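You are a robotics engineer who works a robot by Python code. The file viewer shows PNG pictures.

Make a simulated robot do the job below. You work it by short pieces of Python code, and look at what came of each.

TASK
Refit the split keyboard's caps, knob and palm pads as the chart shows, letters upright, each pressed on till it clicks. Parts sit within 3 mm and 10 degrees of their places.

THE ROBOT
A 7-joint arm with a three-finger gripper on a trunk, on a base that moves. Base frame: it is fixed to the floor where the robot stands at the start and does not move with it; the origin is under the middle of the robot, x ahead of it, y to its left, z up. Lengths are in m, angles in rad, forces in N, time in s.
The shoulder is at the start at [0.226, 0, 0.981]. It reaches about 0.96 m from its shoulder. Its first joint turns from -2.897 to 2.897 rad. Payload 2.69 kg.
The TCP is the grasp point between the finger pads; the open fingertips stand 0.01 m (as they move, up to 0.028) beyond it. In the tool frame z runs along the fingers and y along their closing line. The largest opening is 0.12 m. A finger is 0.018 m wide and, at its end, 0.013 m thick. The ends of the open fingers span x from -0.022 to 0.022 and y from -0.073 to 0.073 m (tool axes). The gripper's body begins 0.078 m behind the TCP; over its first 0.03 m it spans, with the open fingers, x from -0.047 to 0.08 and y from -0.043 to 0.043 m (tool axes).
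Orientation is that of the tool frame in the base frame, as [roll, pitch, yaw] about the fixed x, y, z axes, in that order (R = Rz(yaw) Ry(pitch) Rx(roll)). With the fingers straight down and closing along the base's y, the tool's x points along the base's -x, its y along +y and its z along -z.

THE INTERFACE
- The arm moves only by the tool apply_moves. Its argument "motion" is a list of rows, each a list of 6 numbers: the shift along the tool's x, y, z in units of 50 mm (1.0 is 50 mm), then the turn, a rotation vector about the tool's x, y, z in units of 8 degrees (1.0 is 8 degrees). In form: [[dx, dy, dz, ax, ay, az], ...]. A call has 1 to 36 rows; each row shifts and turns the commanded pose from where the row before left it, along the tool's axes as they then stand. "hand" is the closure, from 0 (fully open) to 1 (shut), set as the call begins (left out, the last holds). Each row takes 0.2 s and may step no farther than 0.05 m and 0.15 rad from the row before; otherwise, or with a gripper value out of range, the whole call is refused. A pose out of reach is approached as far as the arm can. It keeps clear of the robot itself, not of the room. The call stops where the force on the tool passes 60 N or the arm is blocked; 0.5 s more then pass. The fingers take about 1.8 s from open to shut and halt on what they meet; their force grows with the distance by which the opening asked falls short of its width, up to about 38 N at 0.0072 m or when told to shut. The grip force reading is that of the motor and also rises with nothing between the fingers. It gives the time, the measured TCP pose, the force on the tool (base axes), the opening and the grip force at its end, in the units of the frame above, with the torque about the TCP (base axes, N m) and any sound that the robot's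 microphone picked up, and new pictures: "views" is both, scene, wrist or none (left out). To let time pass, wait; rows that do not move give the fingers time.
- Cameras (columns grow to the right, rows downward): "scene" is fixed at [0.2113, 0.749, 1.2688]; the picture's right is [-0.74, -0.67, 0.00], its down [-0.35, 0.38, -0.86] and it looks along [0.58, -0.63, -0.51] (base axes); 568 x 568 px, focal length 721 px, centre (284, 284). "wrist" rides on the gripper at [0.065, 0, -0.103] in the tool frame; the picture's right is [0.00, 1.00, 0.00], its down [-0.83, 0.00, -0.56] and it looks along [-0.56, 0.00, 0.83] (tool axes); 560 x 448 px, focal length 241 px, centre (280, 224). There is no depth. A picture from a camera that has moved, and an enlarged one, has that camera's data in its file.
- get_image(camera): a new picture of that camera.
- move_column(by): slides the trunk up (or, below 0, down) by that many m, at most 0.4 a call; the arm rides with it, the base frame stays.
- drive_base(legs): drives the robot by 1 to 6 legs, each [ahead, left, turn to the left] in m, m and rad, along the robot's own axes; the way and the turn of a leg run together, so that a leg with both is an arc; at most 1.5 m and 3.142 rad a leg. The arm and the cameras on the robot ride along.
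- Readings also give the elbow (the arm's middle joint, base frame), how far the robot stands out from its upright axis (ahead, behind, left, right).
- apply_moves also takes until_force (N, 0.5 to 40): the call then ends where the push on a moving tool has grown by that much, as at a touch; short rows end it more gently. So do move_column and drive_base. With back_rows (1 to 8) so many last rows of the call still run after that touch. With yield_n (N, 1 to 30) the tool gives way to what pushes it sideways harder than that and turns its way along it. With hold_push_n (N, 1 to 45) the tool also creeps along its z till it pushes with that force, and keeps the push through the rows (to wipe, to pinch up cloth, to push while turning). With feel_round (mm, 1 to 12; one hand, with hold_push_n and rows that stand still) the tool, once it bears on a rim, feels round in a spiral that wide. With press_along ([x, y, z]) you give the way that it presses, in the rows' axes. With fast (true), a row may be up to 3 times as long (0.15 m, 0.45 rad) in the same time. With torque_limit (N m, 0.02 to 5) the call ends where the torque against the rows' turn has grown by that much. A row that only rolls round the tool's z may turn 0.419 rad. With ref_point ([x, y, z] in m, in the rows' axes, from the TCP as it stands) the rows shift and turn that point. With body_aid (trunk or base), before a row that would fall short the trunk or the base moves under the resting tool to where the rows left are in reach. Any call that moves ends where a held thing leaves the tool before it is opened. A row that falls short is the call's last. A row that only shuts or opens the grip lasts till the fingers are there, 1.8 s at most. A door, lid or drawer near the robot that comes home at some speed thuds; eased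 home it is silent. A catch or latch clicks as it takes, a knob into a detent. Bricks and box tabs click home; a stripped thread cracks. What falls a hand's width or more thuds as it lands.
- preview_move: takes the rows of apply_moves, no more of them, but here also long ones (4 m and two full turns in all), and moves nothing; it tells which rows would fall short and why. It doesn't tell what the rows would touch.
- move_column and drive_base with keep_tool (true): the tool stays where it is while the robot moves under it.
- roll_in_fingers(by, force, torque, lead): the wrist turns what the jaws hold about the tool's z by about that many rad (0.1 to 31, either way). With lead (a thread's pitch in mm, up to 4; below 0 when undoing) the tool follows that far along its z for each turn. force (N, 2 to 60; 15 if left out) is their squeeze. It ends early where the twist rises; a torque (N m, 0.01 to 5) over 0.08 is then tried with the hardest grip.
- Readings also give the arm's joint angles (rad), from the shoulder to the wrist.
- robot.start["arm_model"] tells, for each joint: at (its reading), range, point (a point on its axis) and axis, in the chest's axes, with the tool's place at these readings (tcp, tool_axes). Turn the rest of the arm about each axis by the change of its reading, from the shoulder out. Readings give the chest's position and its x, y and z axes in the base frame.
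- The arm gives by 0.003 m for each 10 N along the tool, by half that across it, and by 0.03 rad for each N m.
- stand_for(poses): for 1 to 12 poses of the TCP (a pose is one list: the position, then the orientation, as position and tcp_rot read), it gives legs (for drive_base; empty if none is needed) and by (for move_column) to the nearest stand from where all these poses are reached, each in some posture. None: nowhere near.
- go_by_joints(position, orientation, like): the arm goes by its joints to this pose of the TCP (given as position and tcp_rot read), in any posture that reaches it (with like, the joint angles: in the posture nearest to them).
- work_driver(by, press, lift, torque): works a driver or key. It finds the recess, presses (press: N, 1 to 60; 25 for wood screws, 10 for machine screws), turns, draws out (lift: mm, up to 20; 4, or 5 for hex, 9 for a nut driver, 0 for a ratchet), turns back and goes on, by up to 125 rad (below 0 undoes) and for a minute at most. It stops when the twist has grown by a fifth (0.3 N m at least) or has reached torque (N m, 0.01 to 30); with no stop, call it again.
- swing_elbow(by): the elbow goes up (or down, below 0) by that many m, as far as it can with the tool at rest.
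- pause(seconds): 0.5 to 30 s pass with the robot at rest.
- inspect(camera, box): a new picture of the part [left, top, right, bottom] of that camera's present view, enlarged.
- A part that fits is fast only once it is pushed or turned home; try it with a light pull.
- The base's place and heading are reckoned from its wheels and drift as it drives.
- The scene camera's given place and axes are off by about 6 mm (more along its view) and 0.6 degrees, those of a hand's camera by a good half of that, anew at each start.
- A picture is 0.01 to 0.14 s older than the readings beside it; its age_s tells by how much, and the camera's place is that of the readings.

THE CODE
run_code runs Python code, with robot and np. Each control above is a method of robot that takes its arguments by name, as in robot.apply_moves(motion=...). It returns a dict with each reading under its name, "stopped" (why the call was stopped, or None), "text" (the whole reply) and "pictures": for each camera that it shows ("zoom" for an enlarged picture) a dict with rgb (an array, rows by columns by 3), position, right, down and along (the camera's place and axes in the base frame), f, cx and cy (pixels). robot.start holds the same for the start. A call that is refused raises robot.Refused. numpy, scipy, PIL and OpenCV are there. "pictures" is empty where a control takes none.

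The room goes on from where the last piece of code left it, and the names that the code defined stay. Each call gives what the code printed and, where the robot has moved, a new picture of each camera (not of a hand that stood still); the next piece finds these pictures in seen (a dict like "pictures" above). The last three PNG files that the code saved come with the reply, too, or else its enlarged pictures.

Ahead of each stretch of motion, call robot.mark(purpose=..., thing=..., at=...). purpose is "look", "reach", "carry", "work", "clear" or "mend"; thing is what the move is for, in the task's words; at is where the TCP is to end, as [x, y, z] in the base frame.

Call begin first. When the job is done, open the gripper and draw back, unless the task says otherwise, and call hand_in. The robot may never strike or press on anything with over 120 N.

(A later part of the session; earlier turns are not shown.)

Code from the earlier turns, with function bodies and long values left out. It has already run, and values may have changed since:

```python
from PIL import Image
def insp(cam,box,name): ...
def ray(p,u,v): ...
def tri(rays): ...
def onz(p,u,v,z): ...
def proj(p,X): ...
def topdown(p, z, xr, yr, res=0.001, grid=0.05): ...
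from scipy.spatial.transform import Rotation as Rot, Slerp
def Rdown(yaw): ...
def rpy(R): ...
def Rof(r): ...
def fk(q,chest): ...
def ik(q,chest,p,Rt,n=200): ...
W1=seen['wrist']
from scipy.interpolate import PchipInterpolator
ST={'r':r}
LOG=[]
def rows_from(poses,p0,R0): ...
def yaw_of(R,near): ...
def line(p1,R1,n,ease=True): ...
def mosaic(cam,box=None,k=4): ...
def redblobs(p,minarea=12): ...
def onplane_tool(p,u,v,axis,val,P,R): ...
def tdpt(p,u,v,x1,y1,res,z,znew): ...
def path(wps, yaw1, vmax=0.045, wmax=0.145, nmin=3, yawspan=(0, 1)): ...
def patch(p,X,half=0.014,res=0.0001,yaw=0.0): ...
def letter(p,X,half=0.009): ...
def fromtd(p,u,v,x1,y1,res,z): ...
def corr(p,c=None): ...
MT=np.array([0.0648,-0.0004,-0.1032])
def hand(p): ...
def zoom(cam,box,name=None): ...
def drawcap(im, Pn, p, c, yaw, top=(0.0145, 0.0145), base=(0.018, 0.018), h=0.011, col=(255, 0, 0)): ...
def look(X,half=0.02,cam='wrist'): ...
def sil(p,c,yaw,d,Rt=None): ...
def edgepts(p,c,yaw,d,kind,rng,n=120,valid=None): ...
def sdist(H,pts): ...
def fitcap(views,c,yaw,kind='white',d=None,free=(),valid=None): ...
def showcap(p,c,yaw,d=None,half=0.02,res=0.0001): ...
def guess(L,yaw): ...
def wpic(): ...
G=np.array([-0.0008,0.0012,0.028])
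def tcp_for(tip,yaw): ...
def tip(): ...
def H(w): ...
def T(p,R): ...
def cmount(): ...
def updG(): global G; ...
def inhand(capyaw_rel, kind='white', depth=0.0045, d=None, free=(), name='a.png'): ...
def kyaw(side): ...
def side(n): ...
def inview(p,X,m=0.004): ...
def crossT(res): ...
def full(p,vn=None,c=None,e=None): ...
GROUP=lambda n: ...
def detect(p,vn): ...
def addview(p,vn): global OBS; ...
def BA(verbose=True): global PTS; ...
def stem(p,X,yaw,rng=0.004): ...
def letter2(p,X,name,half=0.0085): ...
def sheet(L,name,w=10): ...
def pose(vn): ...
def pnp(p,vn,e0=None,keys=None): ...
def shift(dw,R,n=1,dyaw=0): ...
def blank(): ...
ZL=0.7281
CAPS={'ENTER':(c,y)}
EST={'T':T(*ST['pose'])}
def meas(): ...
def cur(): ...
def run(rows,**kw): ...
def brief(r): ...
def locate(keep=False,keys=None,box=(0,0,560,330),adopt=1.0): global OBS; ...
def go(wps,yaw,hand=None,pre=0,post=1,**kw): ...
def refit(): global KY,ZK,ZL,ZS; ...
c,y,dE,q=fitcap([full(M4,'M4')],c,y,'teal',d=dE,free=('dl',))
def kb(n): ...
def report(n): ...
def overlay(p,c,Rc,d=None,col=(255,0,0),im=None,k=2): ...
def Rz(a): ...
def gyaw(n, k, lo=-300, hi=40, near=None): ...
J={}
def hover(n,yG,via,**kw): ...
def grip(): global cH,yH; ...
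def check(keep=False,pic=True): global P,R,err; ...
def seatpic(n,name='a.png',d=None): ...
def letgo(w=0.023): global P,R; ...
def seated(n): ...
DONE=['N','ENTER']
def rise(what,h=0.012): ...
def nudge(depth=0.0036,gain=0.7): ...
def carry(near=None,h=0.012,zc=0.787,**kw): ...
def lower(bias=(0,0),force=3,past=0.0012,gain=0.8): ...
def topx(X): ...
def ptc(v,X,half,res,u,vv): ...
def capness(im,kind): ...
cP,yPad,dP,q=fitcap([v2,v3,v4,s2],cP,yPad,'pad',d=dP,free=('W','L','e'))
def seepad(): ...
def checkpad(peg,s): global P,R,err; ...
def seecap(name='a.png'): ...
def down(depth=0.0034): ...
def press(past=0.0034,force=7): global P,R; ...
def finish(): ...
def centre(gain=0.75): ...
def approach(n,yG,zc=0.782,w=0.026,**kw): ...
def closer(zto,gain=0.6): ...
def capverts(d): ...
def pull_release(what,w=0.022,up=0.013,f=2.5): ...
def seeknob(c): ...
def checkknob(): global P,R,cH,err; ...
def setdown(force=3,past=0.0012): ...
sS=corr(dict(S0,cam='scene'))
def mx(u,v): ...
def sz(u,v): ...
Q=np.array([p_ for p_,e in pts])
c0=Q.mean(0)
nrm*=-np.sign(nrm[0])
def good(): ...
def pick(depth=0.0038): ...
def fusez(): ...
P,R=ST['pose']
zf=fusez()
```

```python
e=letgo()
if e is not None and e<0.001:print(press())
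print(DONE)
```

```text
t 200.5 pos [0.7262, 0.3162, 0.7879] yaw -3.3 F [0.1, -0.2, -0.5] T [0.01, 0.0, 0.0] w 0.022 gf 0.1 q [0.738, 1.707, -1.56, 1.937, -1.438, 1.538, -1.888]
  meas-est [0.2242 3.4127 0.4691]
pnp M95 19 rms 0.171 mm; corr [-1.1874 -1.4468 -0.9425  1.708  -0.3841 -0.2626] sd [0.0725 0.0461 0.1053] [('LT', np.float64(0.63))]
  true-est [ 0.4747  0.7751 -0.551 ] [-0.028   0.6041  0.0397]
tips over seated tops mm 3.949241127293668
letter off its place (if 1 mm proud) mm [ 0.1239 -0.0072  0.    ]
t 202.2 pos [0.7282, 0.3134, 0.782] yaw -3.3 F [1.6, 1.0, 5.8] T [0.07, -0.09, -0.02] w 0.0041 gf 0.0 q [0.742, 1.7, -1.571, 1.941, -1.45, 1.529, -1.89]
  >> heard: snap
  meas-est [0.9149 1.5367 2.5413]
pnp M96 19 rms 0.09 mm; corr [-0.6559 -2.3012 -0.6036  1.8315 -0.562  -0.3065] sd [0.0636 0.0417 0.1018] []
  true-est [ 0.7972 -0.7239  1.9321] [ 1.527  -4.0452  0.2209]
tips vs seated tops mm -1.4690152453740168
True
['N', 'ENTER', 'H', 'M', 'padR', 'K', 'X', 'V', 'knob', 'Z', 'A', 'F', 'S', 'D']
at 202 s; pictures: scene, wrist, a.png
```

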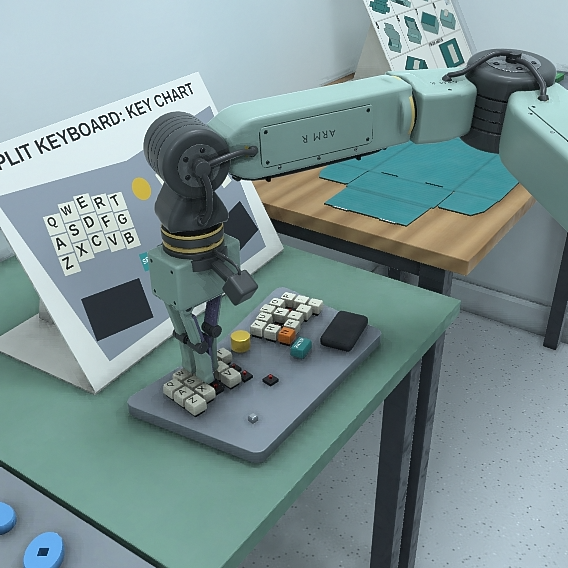

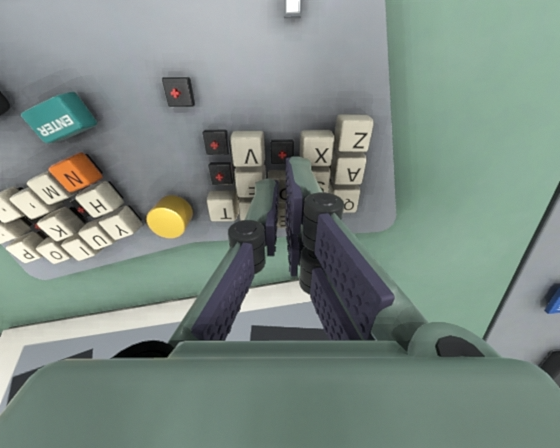

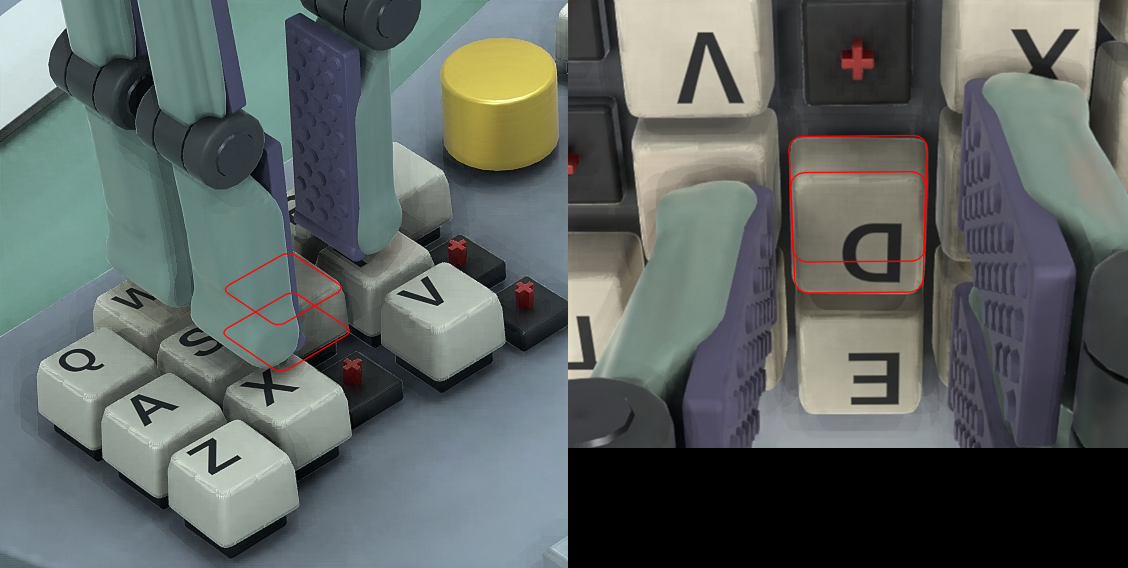

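```python
def posepath(keys,vmax=0.045,wmax=0.14):
    p0,R0=cur();Ps=np.array([p0]+[np.array(k[0],float) for k in keys]);Rs=Rot.from_matrix(np.array([R0]+[k[1] for k in keys]))
    seg=np.maximum(np.linalg.norm(np.diff(Ps,axis=0),axis=1)/vmax,(Rs[:-1].inv()*Rs[1:]).magnitude()/wmax)+0.3
    d=np.r_[0,np.cumsum(seg)];d/=d[-1];sp=PchipInterpolator(d,Ps);sl=Slerp(d,Rs)
    for n in range(3,37):
        t=np.arange(1,n+1)/n;s=np.clip(0.7*t+0.3*(3*t**2-2*t**3),0,1)
        poses=[(sp(a),sl(a).as_matrix()) for a in s];rows=np.array(rows_from(poses,p0,R0))
        if np.linalg.norm(rows[:,:3],axis=1).max()*0.05<=0.049 and np.linalg.norm(rows[:,3:],axis=1).max()*np.radians(8)<=0.148:return rows.tolist(),poses
    raise Exception('too long')
def Ry(a):return Rot.from_euler('y',a).as_matrix()
up=np.cross(nrm,np.cross([0,0,1.],nrm));up/=np.linalg.norm(up);lat=np.cross(up,nrm)
o_,d_=ray(sS,198,72);TRc=o_+d_*((c0-o_)@nrm)/(d_@nrm);print('top right corner',TRc)
def chartclear(P,R):
    pts=[[x,y,z] for x,y,z in [(0.022,0.02,0.03),(-0.022,0.02,0.03),(0.022,-0.02,0.03),(-0.022,-0.02,0.03),(0.047,0.045,-0.075),(-0.05,0.045,-0.075),(0.047,-0.045,-0.075),(-0.05,-0.045,-0.075),(0.1,0,-0.12),(0.08,0,-0.09),(0,0.03,-0.02),(0,-0.03,-0.02)]]
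    X=P+np.array(pts)@R.T;h=(X-TRc)@up;n_=(X-TRc)@nrm
    return np.min(np.where(h>0,np.hypot(h,n_),np.abs(n_))),X[:,0].max()
RL=Ry(np.radians(-42))@Rdown(np.radians(-85));Wc=np.array([0.905,0.31,1.245]);PL=Wc+0.236*RL[:,2]
print('tcp',PL,'camera',PL+RL@MT,RL[:,2])
p0,R0=cur()
keys=[(p0+[0,0,0.04],R0),([0.78,0.315,0.96],Ry(np.radians(-12))@Rdown(np.radians(-35))),([0.92,0.31,1.075],Ry(np.radians(-30))@Rdown(np.radians(-68))),(PL,RL)]
rows,poses=posepath(keys);print(len(rows),robot.preview_move(motion=rows)['text'])
print(np.array([chartclear(*p) for p in poses]).T)
```

```text
top right corner [1.0583 0.0045 0.9786]
tcp [1.0629 0.31   1.0696] camera [0.9894 0.3745 1.1423] [ 0.6691  0.     -0.7431]
15 every row is in reach
[[0.0952 0.1087 0.1189 0.1258 0.1298 0.1317 0.1321 0.129  0.1205 0.1076 0.0912 0.0738 0.0575 0.0639 0.083 ]
 [0.7796 0.7806 0.7866 0.7973 0.8112 0.8263 0.8416 0.862  0.8931 0.9274 0.9613 0.9964 1.0323 1.0672 1.0992]]
at 202 s; pictures: scene, wrist
```

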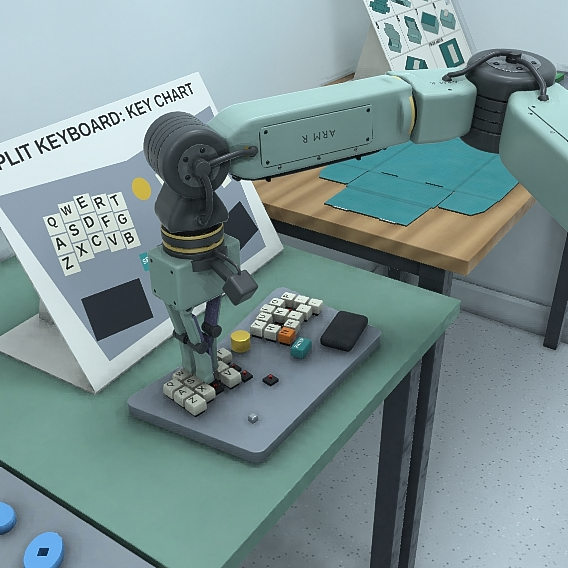

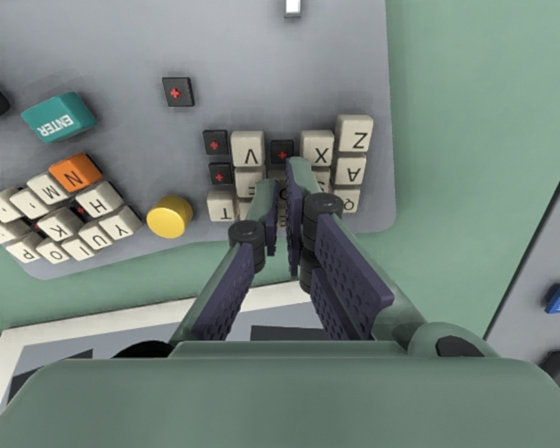

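```python
robot.mark(purpose="look",thing="missing caps and palm pad",at=list(PL))
ST['ytarget']=np.radians(-85)
r=run(rows)
Ma=mosaic('wrist',[0,0,560,345],k=3)
Image.fromarray(Ma['rgb'][:1050]).save('a.png')
```

```text
t 205.8 pos [1.0622, 0.3106, 1.0682] yaw -83.2 F [0.7, 0.7, -0.3] T [0.01, 0.03, 0.0] w 0.0041 gf 0.0 q [0.265, 1.897, -1.351, 0.815, -1.874, 1.34, -1.089]
  meas-est [-0.7035  1.1371 -1.9744]
at 206 s; pictures: scene, wrist, a.png
```

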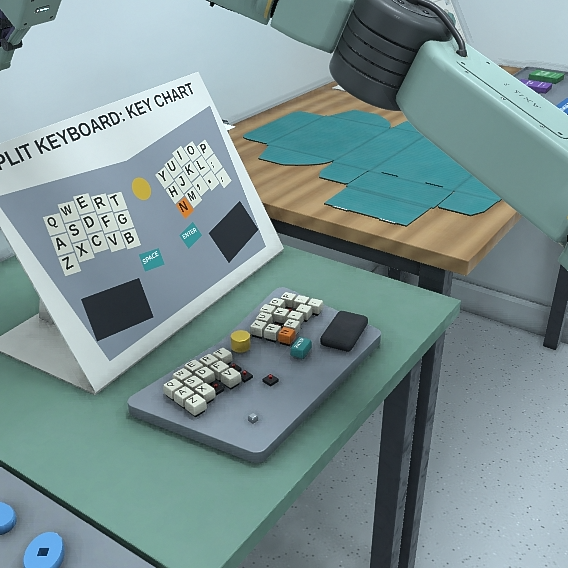

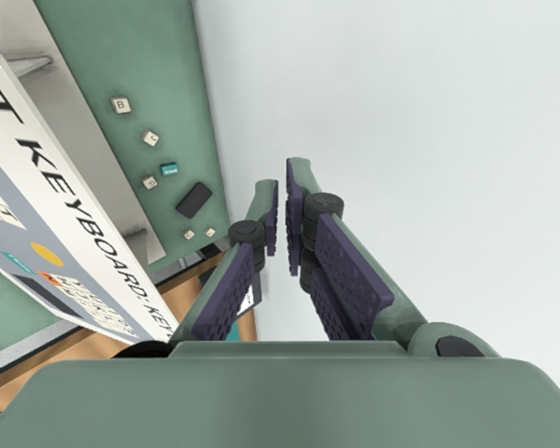

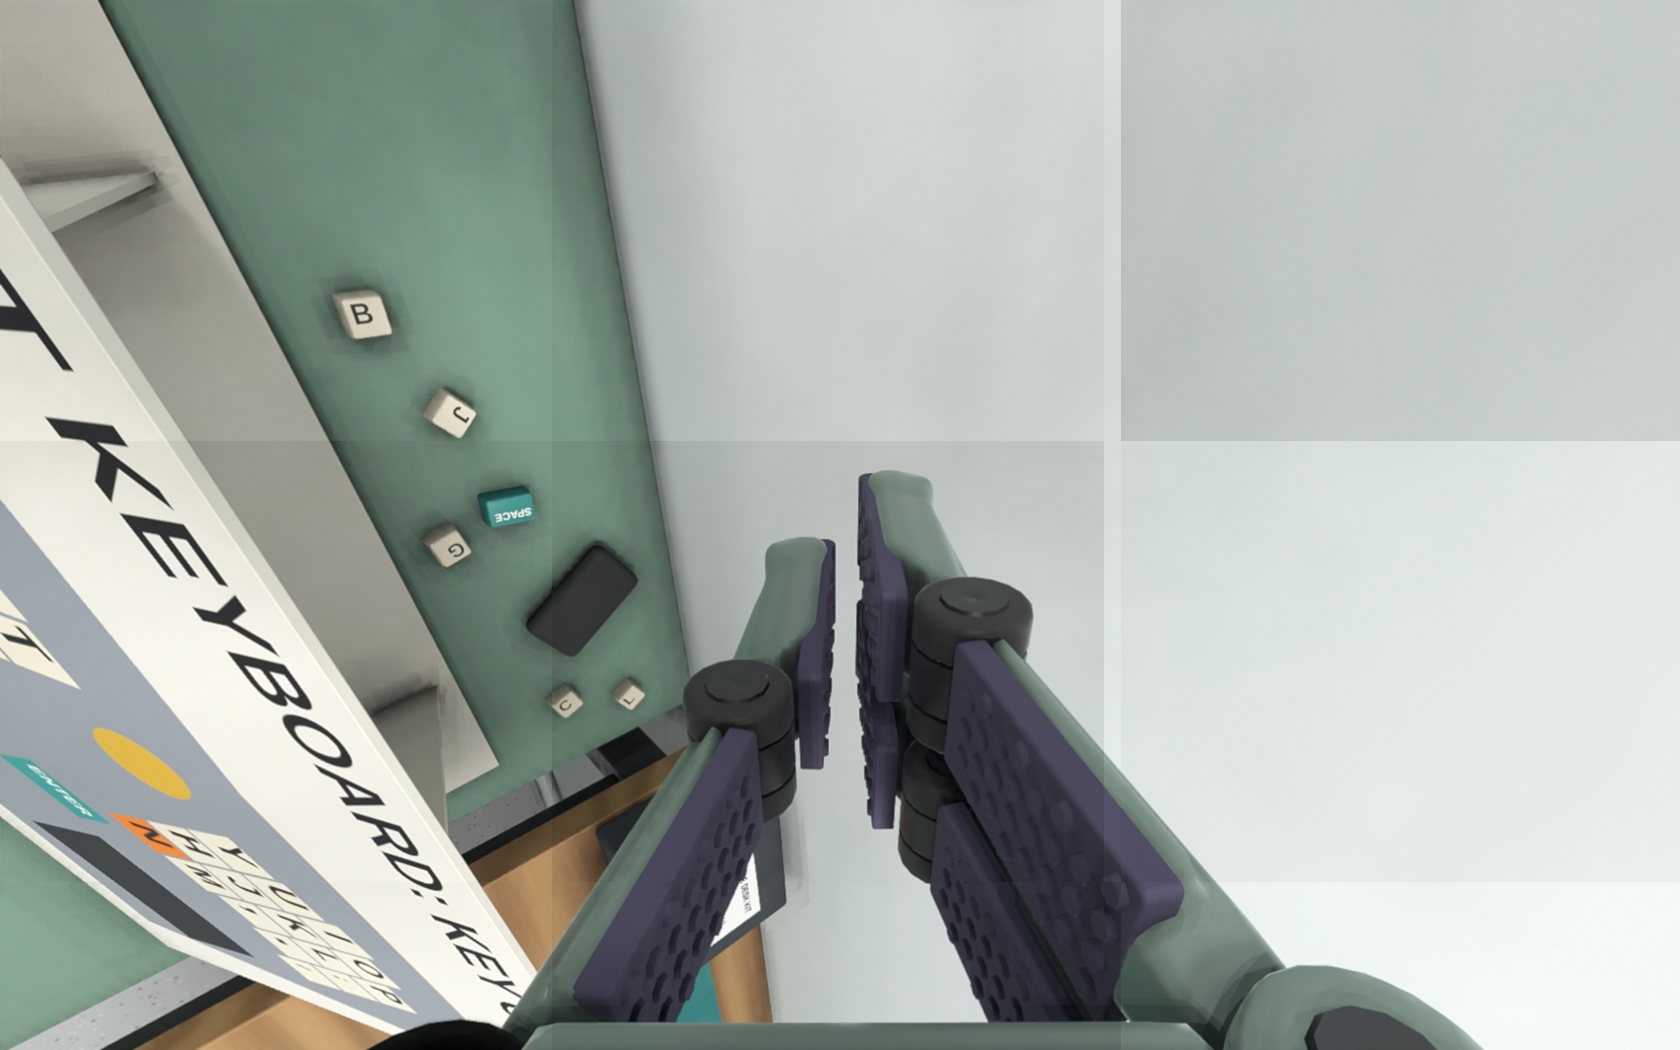

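```python
Mb=mosaic('wrist',[0,0,280,345],k=6)
vb=corr(Mb)
Image.fromarray(topdown(vb,0.7303,(0.98,1.27),(-0.06,0.46),0.0003,0.02)).save('td.png')
print(vb['position'])
```

```text
[0.9886 0.3759 1.1401]
at 206 s; pictures: td.png
```

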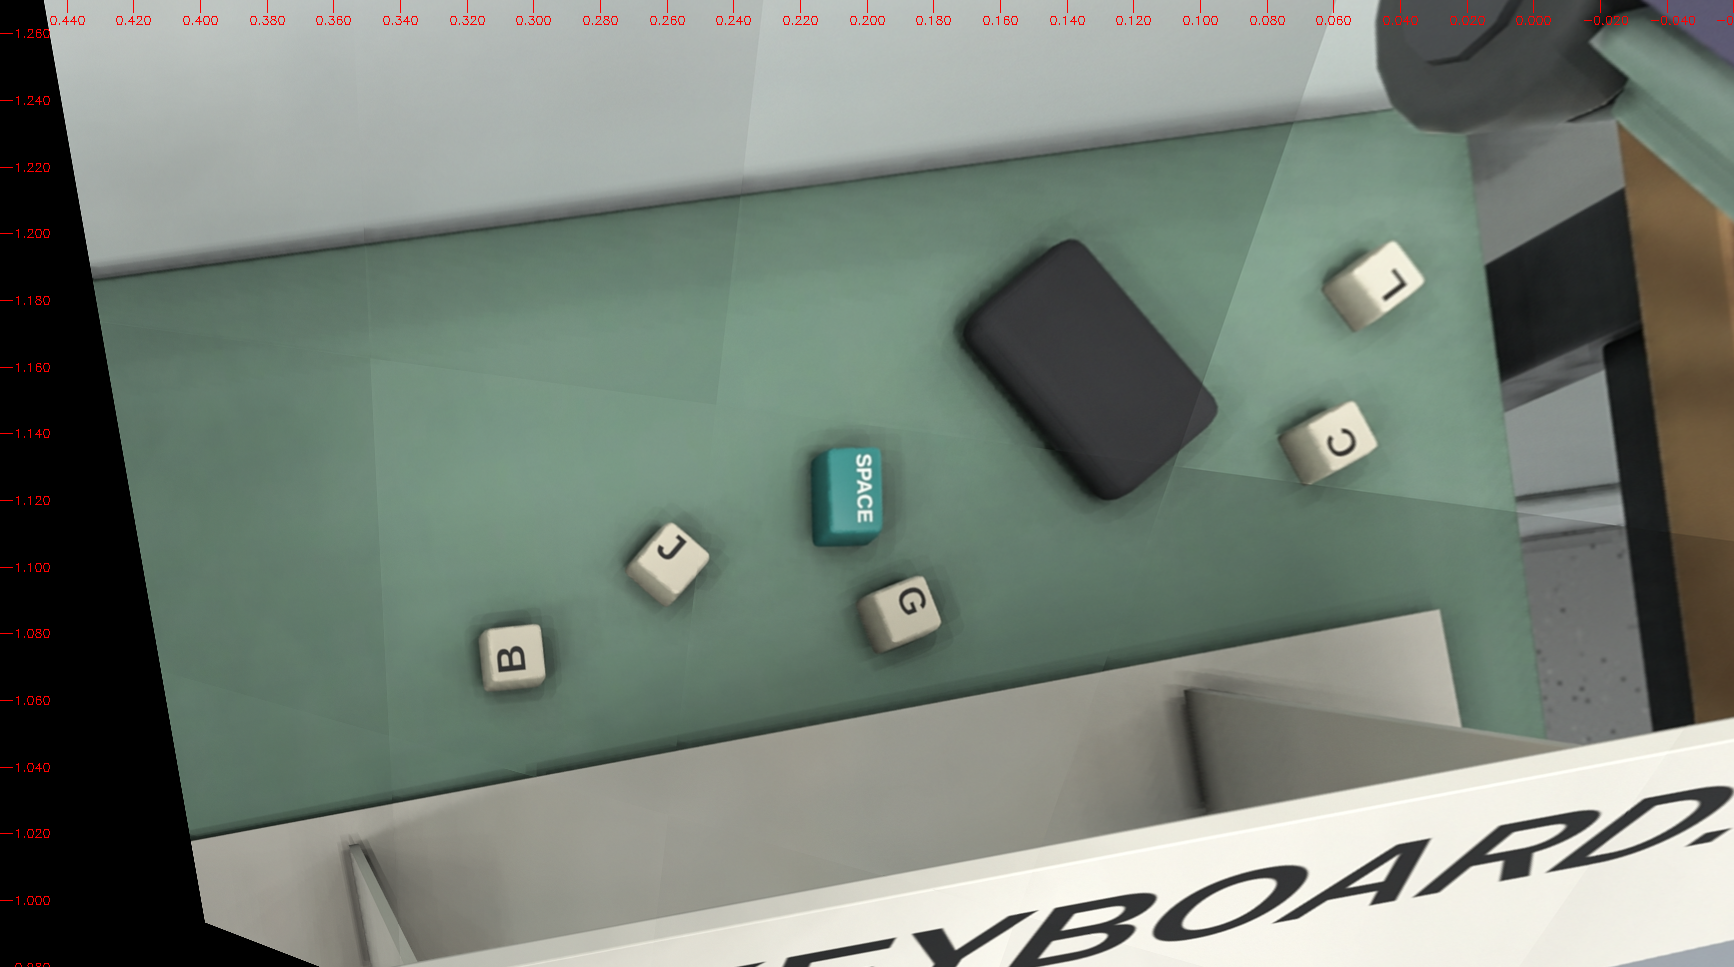

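```python
def jac(q,chest):
    pc,Rc,pts,axs=fk(q,chest);return pc,Rc,np.vstack([np.cross(axs,pc-pts).T,axs.T]),pts
def track(q,chest,p1,R1,n=20,W=np.ones(7)):
    q=np.array(q,float);p0,R0=fk(q,chest)[:2];rv=Rot.from_matrix(R0.T@R1).as_rotvec()
    for s in np.arange(1,n+1)/n:
        p=p0+(p1-p0)*s;Rt=R0@Rot.from_rotvec(rv*s).as_matrix()
        for _ in range(3):
            pc,Rc,Jm,_=jac(q,chest);e=np.r_[p-pc,Rot.from_matrix(Rt@Rc.T).as_rotvec()]
            Wi=np.diag(1/W);q+=Wi@Jm.T@np.linalg.solve(Jm@Wi@Jm.T+1e-8*np.eye(6),e)
    return q
ch=np.array(LOG[-1]['chest position'])
for a,b in zip(LOG[:-1],LOG[1:]):
    qa,qb=np.array(a['joint angles']),np.array(b['joint angles'])
    if np.abs(qa-qb).max()>0.3:
        p1,R1=fk(qb,ch)[:2];qp=track(qa,ch,p1,R1)
        print(b['time'],'dq7 %.2f'%(qb[6]-qa[6]),'elbow z real %.3f -> %.3f, plain pseudo-inverse %.3f'%(fk(qa,ch)[2][3][2],fk(qb,ch)[2][3][2],fk(qp,ch)[2][3][2]),b['elbow'])
print(ST['r']['text'])
```

```text
6.5 dq7 0.40 elbow z real 1.087 -> 1.046, plain pseudo-inverse 1.048 [0.4735, -0.0891, 1.0436]
13.2 dq7 0.74 elbow z real 1.022 -> 1.080, plain pseudo-inverse 1.072 [0.4746, -0.0784, 1.0802]
22.3 dq7 2.08 elbow z real 1.073 -> 1.075, plain pseudo-inverse 1.080 [0.5235, -0.0377, 1.0752]
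29.6 dq7 -2.04 elbow z real 1.072 -> 1.068, plain pseudo-inverse 1.077 [0.4623, -0.0887, 1.0666]
39.1 dq7 -0.95 elbow z real 1.071 -> 1.100, plain pseudo-inverse 1.099 [0.609, 0.1252, 1.0978]
45.7 dq7 -0.70 elbow z real 1.019 -> 1.028, plain pseudo-inverse 1.036 [0.4929, -0.0745, 1.0257]
55.7 dq7 1.05 elbow z real 1.031 -> 1.041, plain pseudo-inverse 1.037 [0.3236, -0.1447, 1.0391]
59.8 dq7 0.45 elbow z real 1.034 -> 1.066, plain pseudo-inverse 1.057 [0.4691, -0.0842, 1.0621]
69.3 dq7 -1.73 elbow z real 1.065 -> 1.015, plain pseudo-inverse 1.023 [0.3618, -0.1397, 1.0121]
74.6 dq7 1.67 elbow z real 1.008 -> 1.061, plain pseudo-inverse 1.046 [0.4084, -0.1184, 1.0587]
81.2 dq7 -0.51 elbow z real 1.067 -> 1.030, plain pseudo-inverse 1.032 [0.4273, -0.1187, 1.0282]
87.0 dq7 2.04 elbow z real 1.027 -> 1.101, plain pseudo-inverse 1.087 [0.4741, -0.0715, 1.0967]
95.0 dq7 0.43 elbow z real 1.100 -> 1.078, plain pseudo-inverse 1.094 [0.4342, -0.1032, 1.0731]
101.1 dq7 -1.20 elbow z real 1.072 -> 1.066, plain pseudo-inverse 1.067 [0.5615, 0.0046, 1.0623]
107.0 dq7 0.66 elbow z real 1.067 -> 1.065, plain pseudo-inverse 1.061 [0.6146, 0.1106, 1.0605]
110.7 dq7 -0.72 elbow z real 1.058 -> 1.061, plain pseudo-inverse 1.073 [0.5417, -0.0245, 1.0601]
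117.8 dq7 0.10 elbow z real 1.061 -> 1.054, plain pseudo-inverse 1.051 [0.6061, 0.073, 1.0522]
122.7 dq7 -0.49 elbow z real 1.046 -> 1.053, plain pseudo-inverse 1.058 [0.524, -0.0452, 1.0514]
130.4 dq7 1.05 elbow z real 1.056 -> 1.077, plain pseudo-inverse 1.068 [0.5922, 0.0629, 1.0738]
135.8 dq7 0.97 elbow z real 1.071 -> 1.096, plain pseudo-inverse 1.112 [0.5682, 0.0245, 1.094]
143.6 dq7 -0.35 elbow z real 1.095 -> 1.058, plain pseudo-inverse 1.058 [0.5959, 0.0594, 1.0551]
151.5 dq7 -2.79 elbow z real 1.053 -> 1.029, plain pseudo-inverse 1.036 [0.5801, 0.0193, 1.0304]
159.5 dq7 0.61 elbow z real 1.028 -> 1.034, plain pseudo-inverse 1.028 [0.6052, 0.064, 1.0335]
164.7 dq7 -0.75 elbow z real 1.028 -> 1.026, plain pseudo-inverse 1.034 [0.549, -0.0238, 1.0258]
172.9 dq7 -0.58 elbow z real 1.024 -> 1.002, plain pseudo-inverse 1.005 [0.3786, -0.1393, 0.9995]
181.4 dq7 0.68 elbow z real 0.995 -> 1.032, plain pseudo-inverse 1.021 [0.5721, 0.0063, 1.0332]
191.8 dq7 0.24 elbow z real 1.030 -> 1.022, plain pseudo-inverse 1.023 [0.2979, -0.1512, 1.0182]
197.4 dq7 -0.28 elbow z real 1.016 -> 1.036, plain pseudo-inverse 1.031 [0.5612, -0.0047, 1.0372]
205.8 dq7 0.80 elbow z real 1.031 -> 1.107, plain pseudo-inverse 1.121 [0.6148, 0.1519, 1.1087]
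time: 205.8
position: [1.0622, 0.3106, 1.0682]
tcp_rot: [2.417, 0.065, 1.635]
contact_force: [0.7, 0.7, -0.3]
ft_torque: [0.01, 0.03, 0.0]
grip_width: 0.0041
grip_force: 0.0
joint angles: [0.265, 1.897, -1.351, 0.815, -1.874, 1.34, -1.089]
elbow: [0.6148, 0.1519, 1.1087]
joints allow a turn about the tool's z of: [4.189, -1.92]
trunk travel left (down, up): [-0.56, 0.053]
robot x, y, heading: [0.0521, 0.2109, -0.001]
stands out: [1.042, 0.306, 0.306, 0.306]
chest position: [0.1769, 0.209, 0.9842]
chest axes: [[1.0, -0.0025, 0.0001], [0.0025, 1.0, 0.0001], [-0.0001, -0.0001, 1.0]]
at 206 s; pictures: none, as the robot has not moved
```

```python
def tdb(u,v):return np.array([1.27-v*0.0003,0.46-u*0.0003,ZL])
BACK={};ims=[]
for n,uv,yaw in (('B',(513,657),93),('J',(668,560),-43),('G',(905,608),-65),('C',(1342,436),-152),('L',(1388,277),-140)):
    y=np.radians(yaw);c,y,d,q=fitcap([vb],tdb(*uv),y);c,y,d,q=fitcap([vb],c,y);BACK[n]=(c,y);print(n,c,round(np.degrees(y),1),q);ims.append(showcap(vb,c,y))
c,y,d,q=fitcap([vb],tdb(853,492),np.radians(-90),'teal',d=dE);c,y,d,q=fitcap([vb],c,y,'teal',d=dE);BACK['SPACE']=(c,y);print('SPACE',c,np.degrees(y),q);ims.append(showcap(vb,c,y,dE))
c=tdb(1092,368);c[2]=cP[2];c,y,d,q=fitcap([vb],c,np.radians(130.6),'pad',d=dP);c,y,d,q=fitcap([vb],c,y,'pad',d=dP);BACK['pad']=(c,y);print('pad',c,np.degrees(y),q);ims.append(showcap(vb,c,y,dP,0.05,0.00025))
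ims.append(patch(vb,np.array([1.21,0.3,0.7186]),0.04,0.0002)[0])
sheet(ims,'a.png',4)
z1=zoom('wrist',[150,215,290,327],'b.png')
z2=zoom('scene',[300,0,568,268],'c.png')
```

```text
B [1.0743 0.3053 0.7303] 95.7 (120, 0.84)
J [1.1028 0.2579 0.7303] -40.9 (120, 0.86)
G [1.0874 0.1875 0.7303] -69.1 (120, 1.1)
C [1.1395 0.0566 0.7303] -152.3 (120, 1.26)
L [1.1875 0.0428 0.7303] -141.7 (120, 1.11)
SPACE [1.1232 0.2032 0.7303] -88.81038187024222 (120, 0.85)
pad [1.1607 0.1309 0.7326] 130.48401476386795 (116, 1.29)
at 206 s; pictures: a.png, b.png, c.png
```

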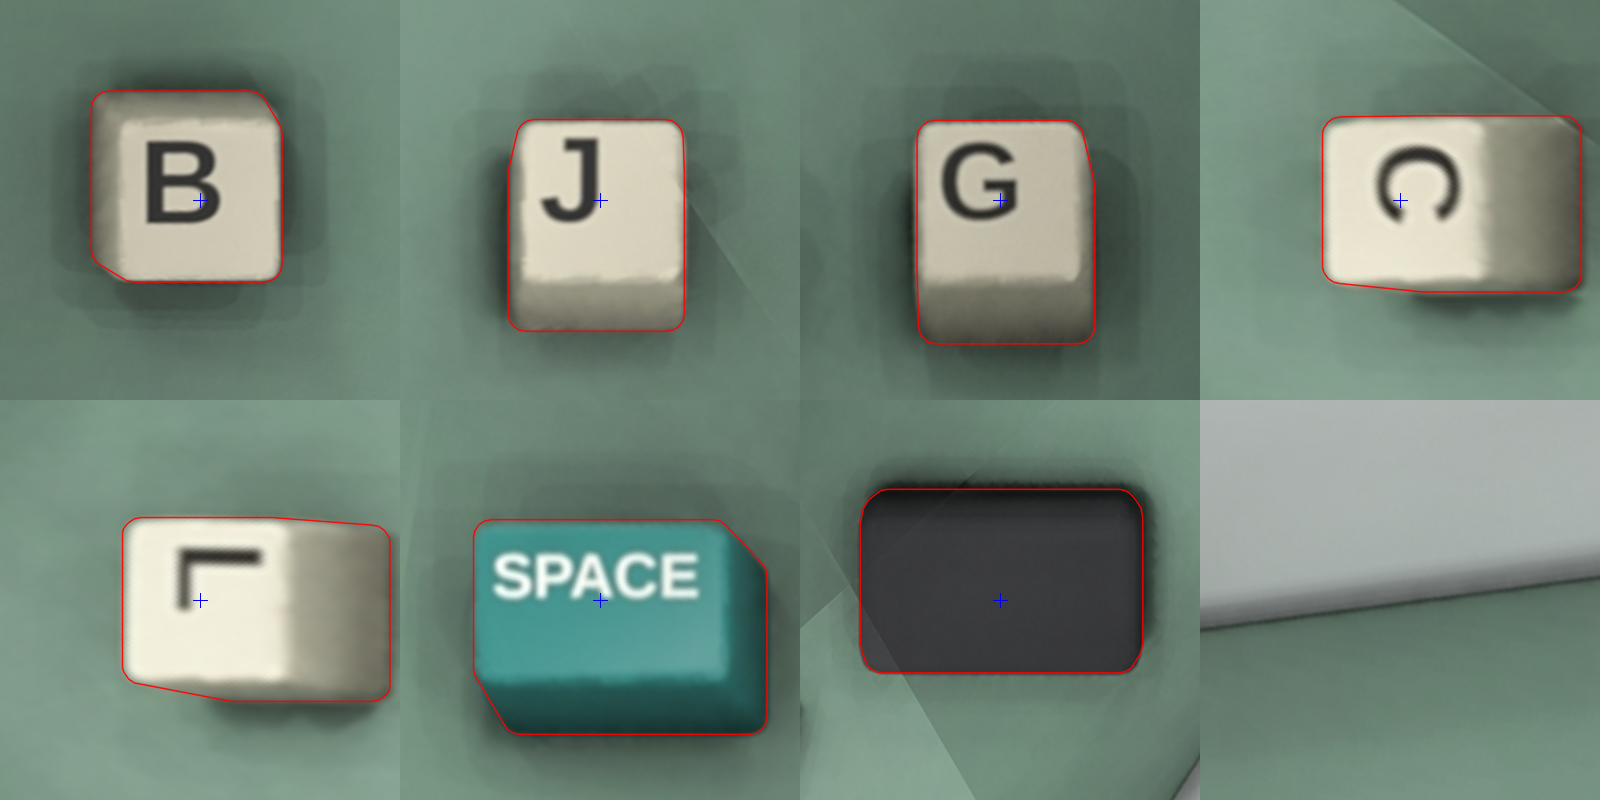

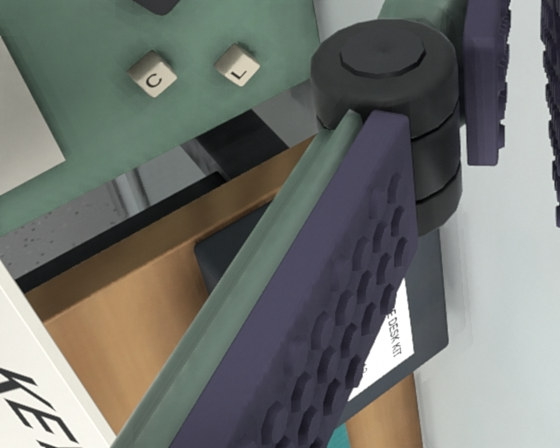

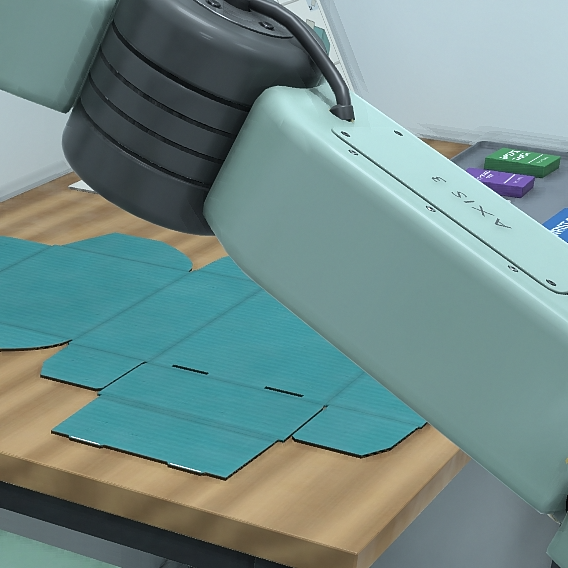

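```python
BACK['C']=(BACK['C'][0],np.radians(117.7));BACK['L']=(BACK['L'][0],np.radians(128.3))
import os
fs=sorted(os.listdir('.'));print(len(fs),fs[:12],[f for f in fs if 'zoom' not in f][:40])
for t_ in (13.2,37,45.7,91.0,135.8):
    l=min(LOG,key=lambda a:abs(a['time']-t_));pc,Rc,pts,axs=fk(l['joint angles'],np.array(l['chest position']))
    print(l['time'],'elbow,j5,wrist,j7,tcp px',proj(sS,np.vstack([pts[3:],pc])).round(0).tolist(),'mm/px',((pts[5]-sS['position'])@sS['along'])/0.7211)
```

```text
15 ['.link', '.mark', '.new', '.shown', 'a.png', 'b.png', 'c.png', 'n.png', 'now.json', 'pics', 'printed.txt', 'td.png'] ['.link', '.mark', '.new', '.shown', 'a.png', 'b.png', 'c.png', 'n.png', 'now.json', 'pics', 'printed.txt', 'td.png', 'z1.png', 'z2.png', 'z3.png']
13.2 elbow,j5,wrist,j7,tcp px [[618.0, 55.0], [501.0, 65.0], [283.0, 119.0], [283.0, 182.0], [285.0, 309.0]] mm/px 1.0462471177122095
36.6 elbow,j5,wrist,j7,tcp px [[634.0, 64.0], [520.0, 73.0], [304.0, 125.0], [303.0, 189.0], [301.0, 319.0]] mm/px 1.0147587566325575
45.7 elbow,j5,wrist,j7,tcp px [[592.0, 101.0], [482.0, 97.0], [267.0, 116.0], [268.0, 178.0], [270.0, 304.0]] mm/px 1.060081970880701
91.0 elbow,j5,wrist,j7,tcp px [[618.0, 40.0], [498.0, 52.0], [279.0, 109.0], [279.0, 168.0], [280.0, 291.0]] mm/px 1.1043884733928508
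135.8 elbow,j5,wrist,j7,tcp px [[498.0, 44.0], [389.0, 67.0], [173.0, 161.0], [180.0, 231.0], [192.0, 372.0]] mm/px 0.8887431716476117
at 206 s; pictures: none, as the robot has not moved
```

```python
z1c=corr(z1)
print('label corner',tri([ray(z1c,413,355),ray(sS,205+346*50/568,105+247*50/568)]))
print('box corner',tri([ray(z1c,447,345),ray(sS,205+260*50/568,105+182*50/568)]))
w1=corr(dict(W1,cam='wrist'))
print('wood front corner',tri([ray(w1,178,181),ray(sS,468,265)]))
for zz in (0.74,0.76,0.78,0.80):print(zz,'wood edge',onz(z1c,35,318,zz),onz(z1c,320,160,zz),'box near corner',onz(z1c,196,243,zz))
# ribs: foot of the rear edge on the base plate, and the wall line
def tdz(u,v,z):return onz(vb,*proj(vb,tdb(u,v)),z)
print('rib feet',tdz(353,845,0.7215),tdz(1188,690,0.7215),'plate edge',tdz(192,838,0.7215),tdz(1440,610,0.7215))
WA,WB=tdz(95,279,0.7186),tdz(1390,110,0.7186);print('table back edge',WA,WB,'right edge',tdz(1466,140,0.7186),tdz(1545,735,0.7186))
# rib's sloping edge: intersect its ray with the vertical plane through its foot, square to the board
for foot,uv in ((tdz(353,845,0.7215),(415,960)),(tdz(1188,690,0.7215),(1575,745))):
    o,d=ray(vb,*proj(vb,tdb(*uv)));print(o+d*((foot-o)@lat)/(d@lat))
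# the board's top edge as seen from above
for uv in ((380,965),(1730,722)):
    o,d=ray(vb,*proj(vb,tdb(*uv)));print('top edge',o+d*(0.9786-o[2])/d[2],'on back face',o+d*((c0-0.004*nrm-o)@nrm)/(d@nrm))
print(lat,up,nrm,TRc)
```

```text
label corner (array([ 1.3102, -0.3026,  0.7495]), [np.float64(0.012466636602647537), np.float64(0.012466636602647362)])
box corner (array([ 1.3445, -0.3134,  0.7523]), [np.float64(0.012327356800432706), np.float64(0.012327356800432702)])
wood front corner (array([ 0.605 , -0.065 ,  0.7801]), [np.float64(0.001946843092805127), np.float64(0.0019468430928050828)])
0.74 wood edge [ 1.0535 -0.0584  0.74  ] [ 1.2293 -0.0379  0.74  ] box near corner [ 1.1445 -0.0588  0.74  ]
0.76 wood edge [ 1.0502 -0.0367  0.76  ] [ 1.2172 -0.0172  0.76  ] box near corner [ 1.1367 -0.037   0.76  ]
0.78 wood edge [ 1.047 -0.015  0.78 ] [1.2052 0.0035 0.78  ] box near corner [ 1.1289 -0.0153  0.78  ]
0.8 wood edge [1.0438 0.0067 0.8   ] [1.1932 0.0242 0.8   ] box near corner [1.1211 0.0064 0.8   ]
rib feet [1.0171 0.3536 0.7215] [1.0646 0.0978 0.7215] plate edge [1.0192 0.403  0.7215] [1.0891 0.0206 0.7215]
table back edge [1.1919 0.4331 0.7186] [1.2441 0.0335 0.7186] right edge [1.2348 0.0101 0.7186] [ 1.0512 -0.0143  0.7186]
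[0.984  0.3477 0.8543]
[1.0309 0.0918 0.8403]
top edge [0.9854 0.3641 0.9786] on back face [0.985  0.3625 0.9568]
top edge [1.0141 0.2045 0.9786] on back face [1.0175 0.1819 0.9573]
[ 0.1756 -0.9845 -0.    ] [0.5348 0.0954 0.8396] [-0.8266 -0.1474  0.5432] [1.0583 0.0045 0.9786]
at 206 s; pictures: none, as the robot has not moved
```

```python
za=corr(zoom('wrist',[40,150,200,345],'a.png'));zb=corr(zoom('scene',[40,60,220,240],'b.png'))
```

```text
at 206 s; pictures: a.png, b.png
```

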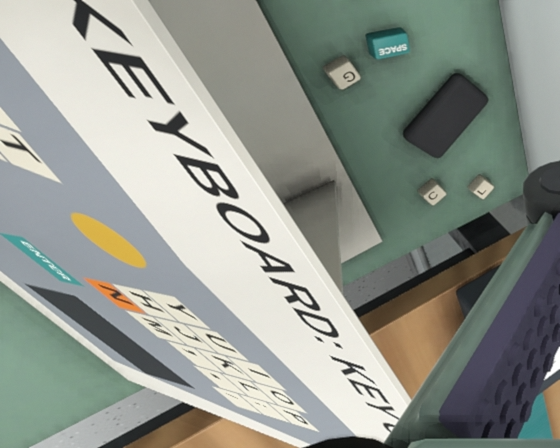

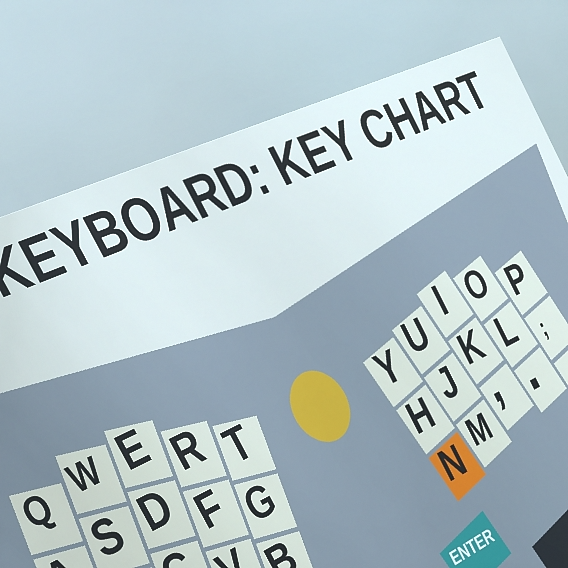

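```python
more=[tri([ray(za,*a),ray(zb,*b)]) for a,b in (((108,240),(320,406)),((237,218),(141,219)),((333,339),(256,169)),((322,338),(263,189)),((303,297),(234,185)))]
for p_,e in more:print(p_,round(e[0],4),round((p_-c0)@nrm*1000,1))
Q2=np.vstack([Q,[m[0] for m in more]]);c0=Q2.mean(0);nrm=np.linalg.svd(Q2-c0)[2][-1];nrm*=-np.sign(nrm[0]);print('normal',nrm,np.degrees(np.arcsin(nrm[2])),((Q2-c0)@nrm)*1000)
up=np.cross(nrm,np.cross([0,0,1.],nrm));up/=np.linalg.norm(up);lat=np.cross(up,nrm)
def onboard(r):o,d=r;return o+d*((c0-o)@nrm)/(d@nrm)
TRc=onboard(ray(zb,500,37));print(TRc,onboard(ray(zb,0,216)))
for uv in ((380,965),(1730,722)):
    o,d=ray(vb,*proj(vb,tdb(*uv)));X=o+d*(TRc[2]-0.002-o[2])/d[2];print(X,'behind front face mm',-(X-c0)@nrm*1000,(X-TRc)@up*1000)
```

```text
[0.9519 0.2093 0.8824] 0.0 5.5
[0.9917 0.2571 0.9662] 0.0007 11.1
[1.0054 0.1907 0.9675] 0.0013 10.3
[1.0029 0.1887 0.9604] 0.0004 8.7
[1.0003 0.2091 0.9637] 0.0047 9.7
normal [-0.8485 -0.1603  0.5042] 30.280669353685923 [-0.4282  0.5882  1.08    1.0286  1.5066  0.9109 -3.3899 -2.7015  0.1479  0.9875  0.6939 -0.5364  0.1123]
[1.0486 0.0121 0.9821] [0.9916 0.3166 0.9829]
[0.9854 0.3642 0.9801] behind front face mm 3.8821970257798517 -0.04916283239316584
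[1.0139 0.2061 0.9801] behind front face mm 2.678849963618527 -0.7517975657888221
at 206 s; pictures: none, as the robot has not moved
```

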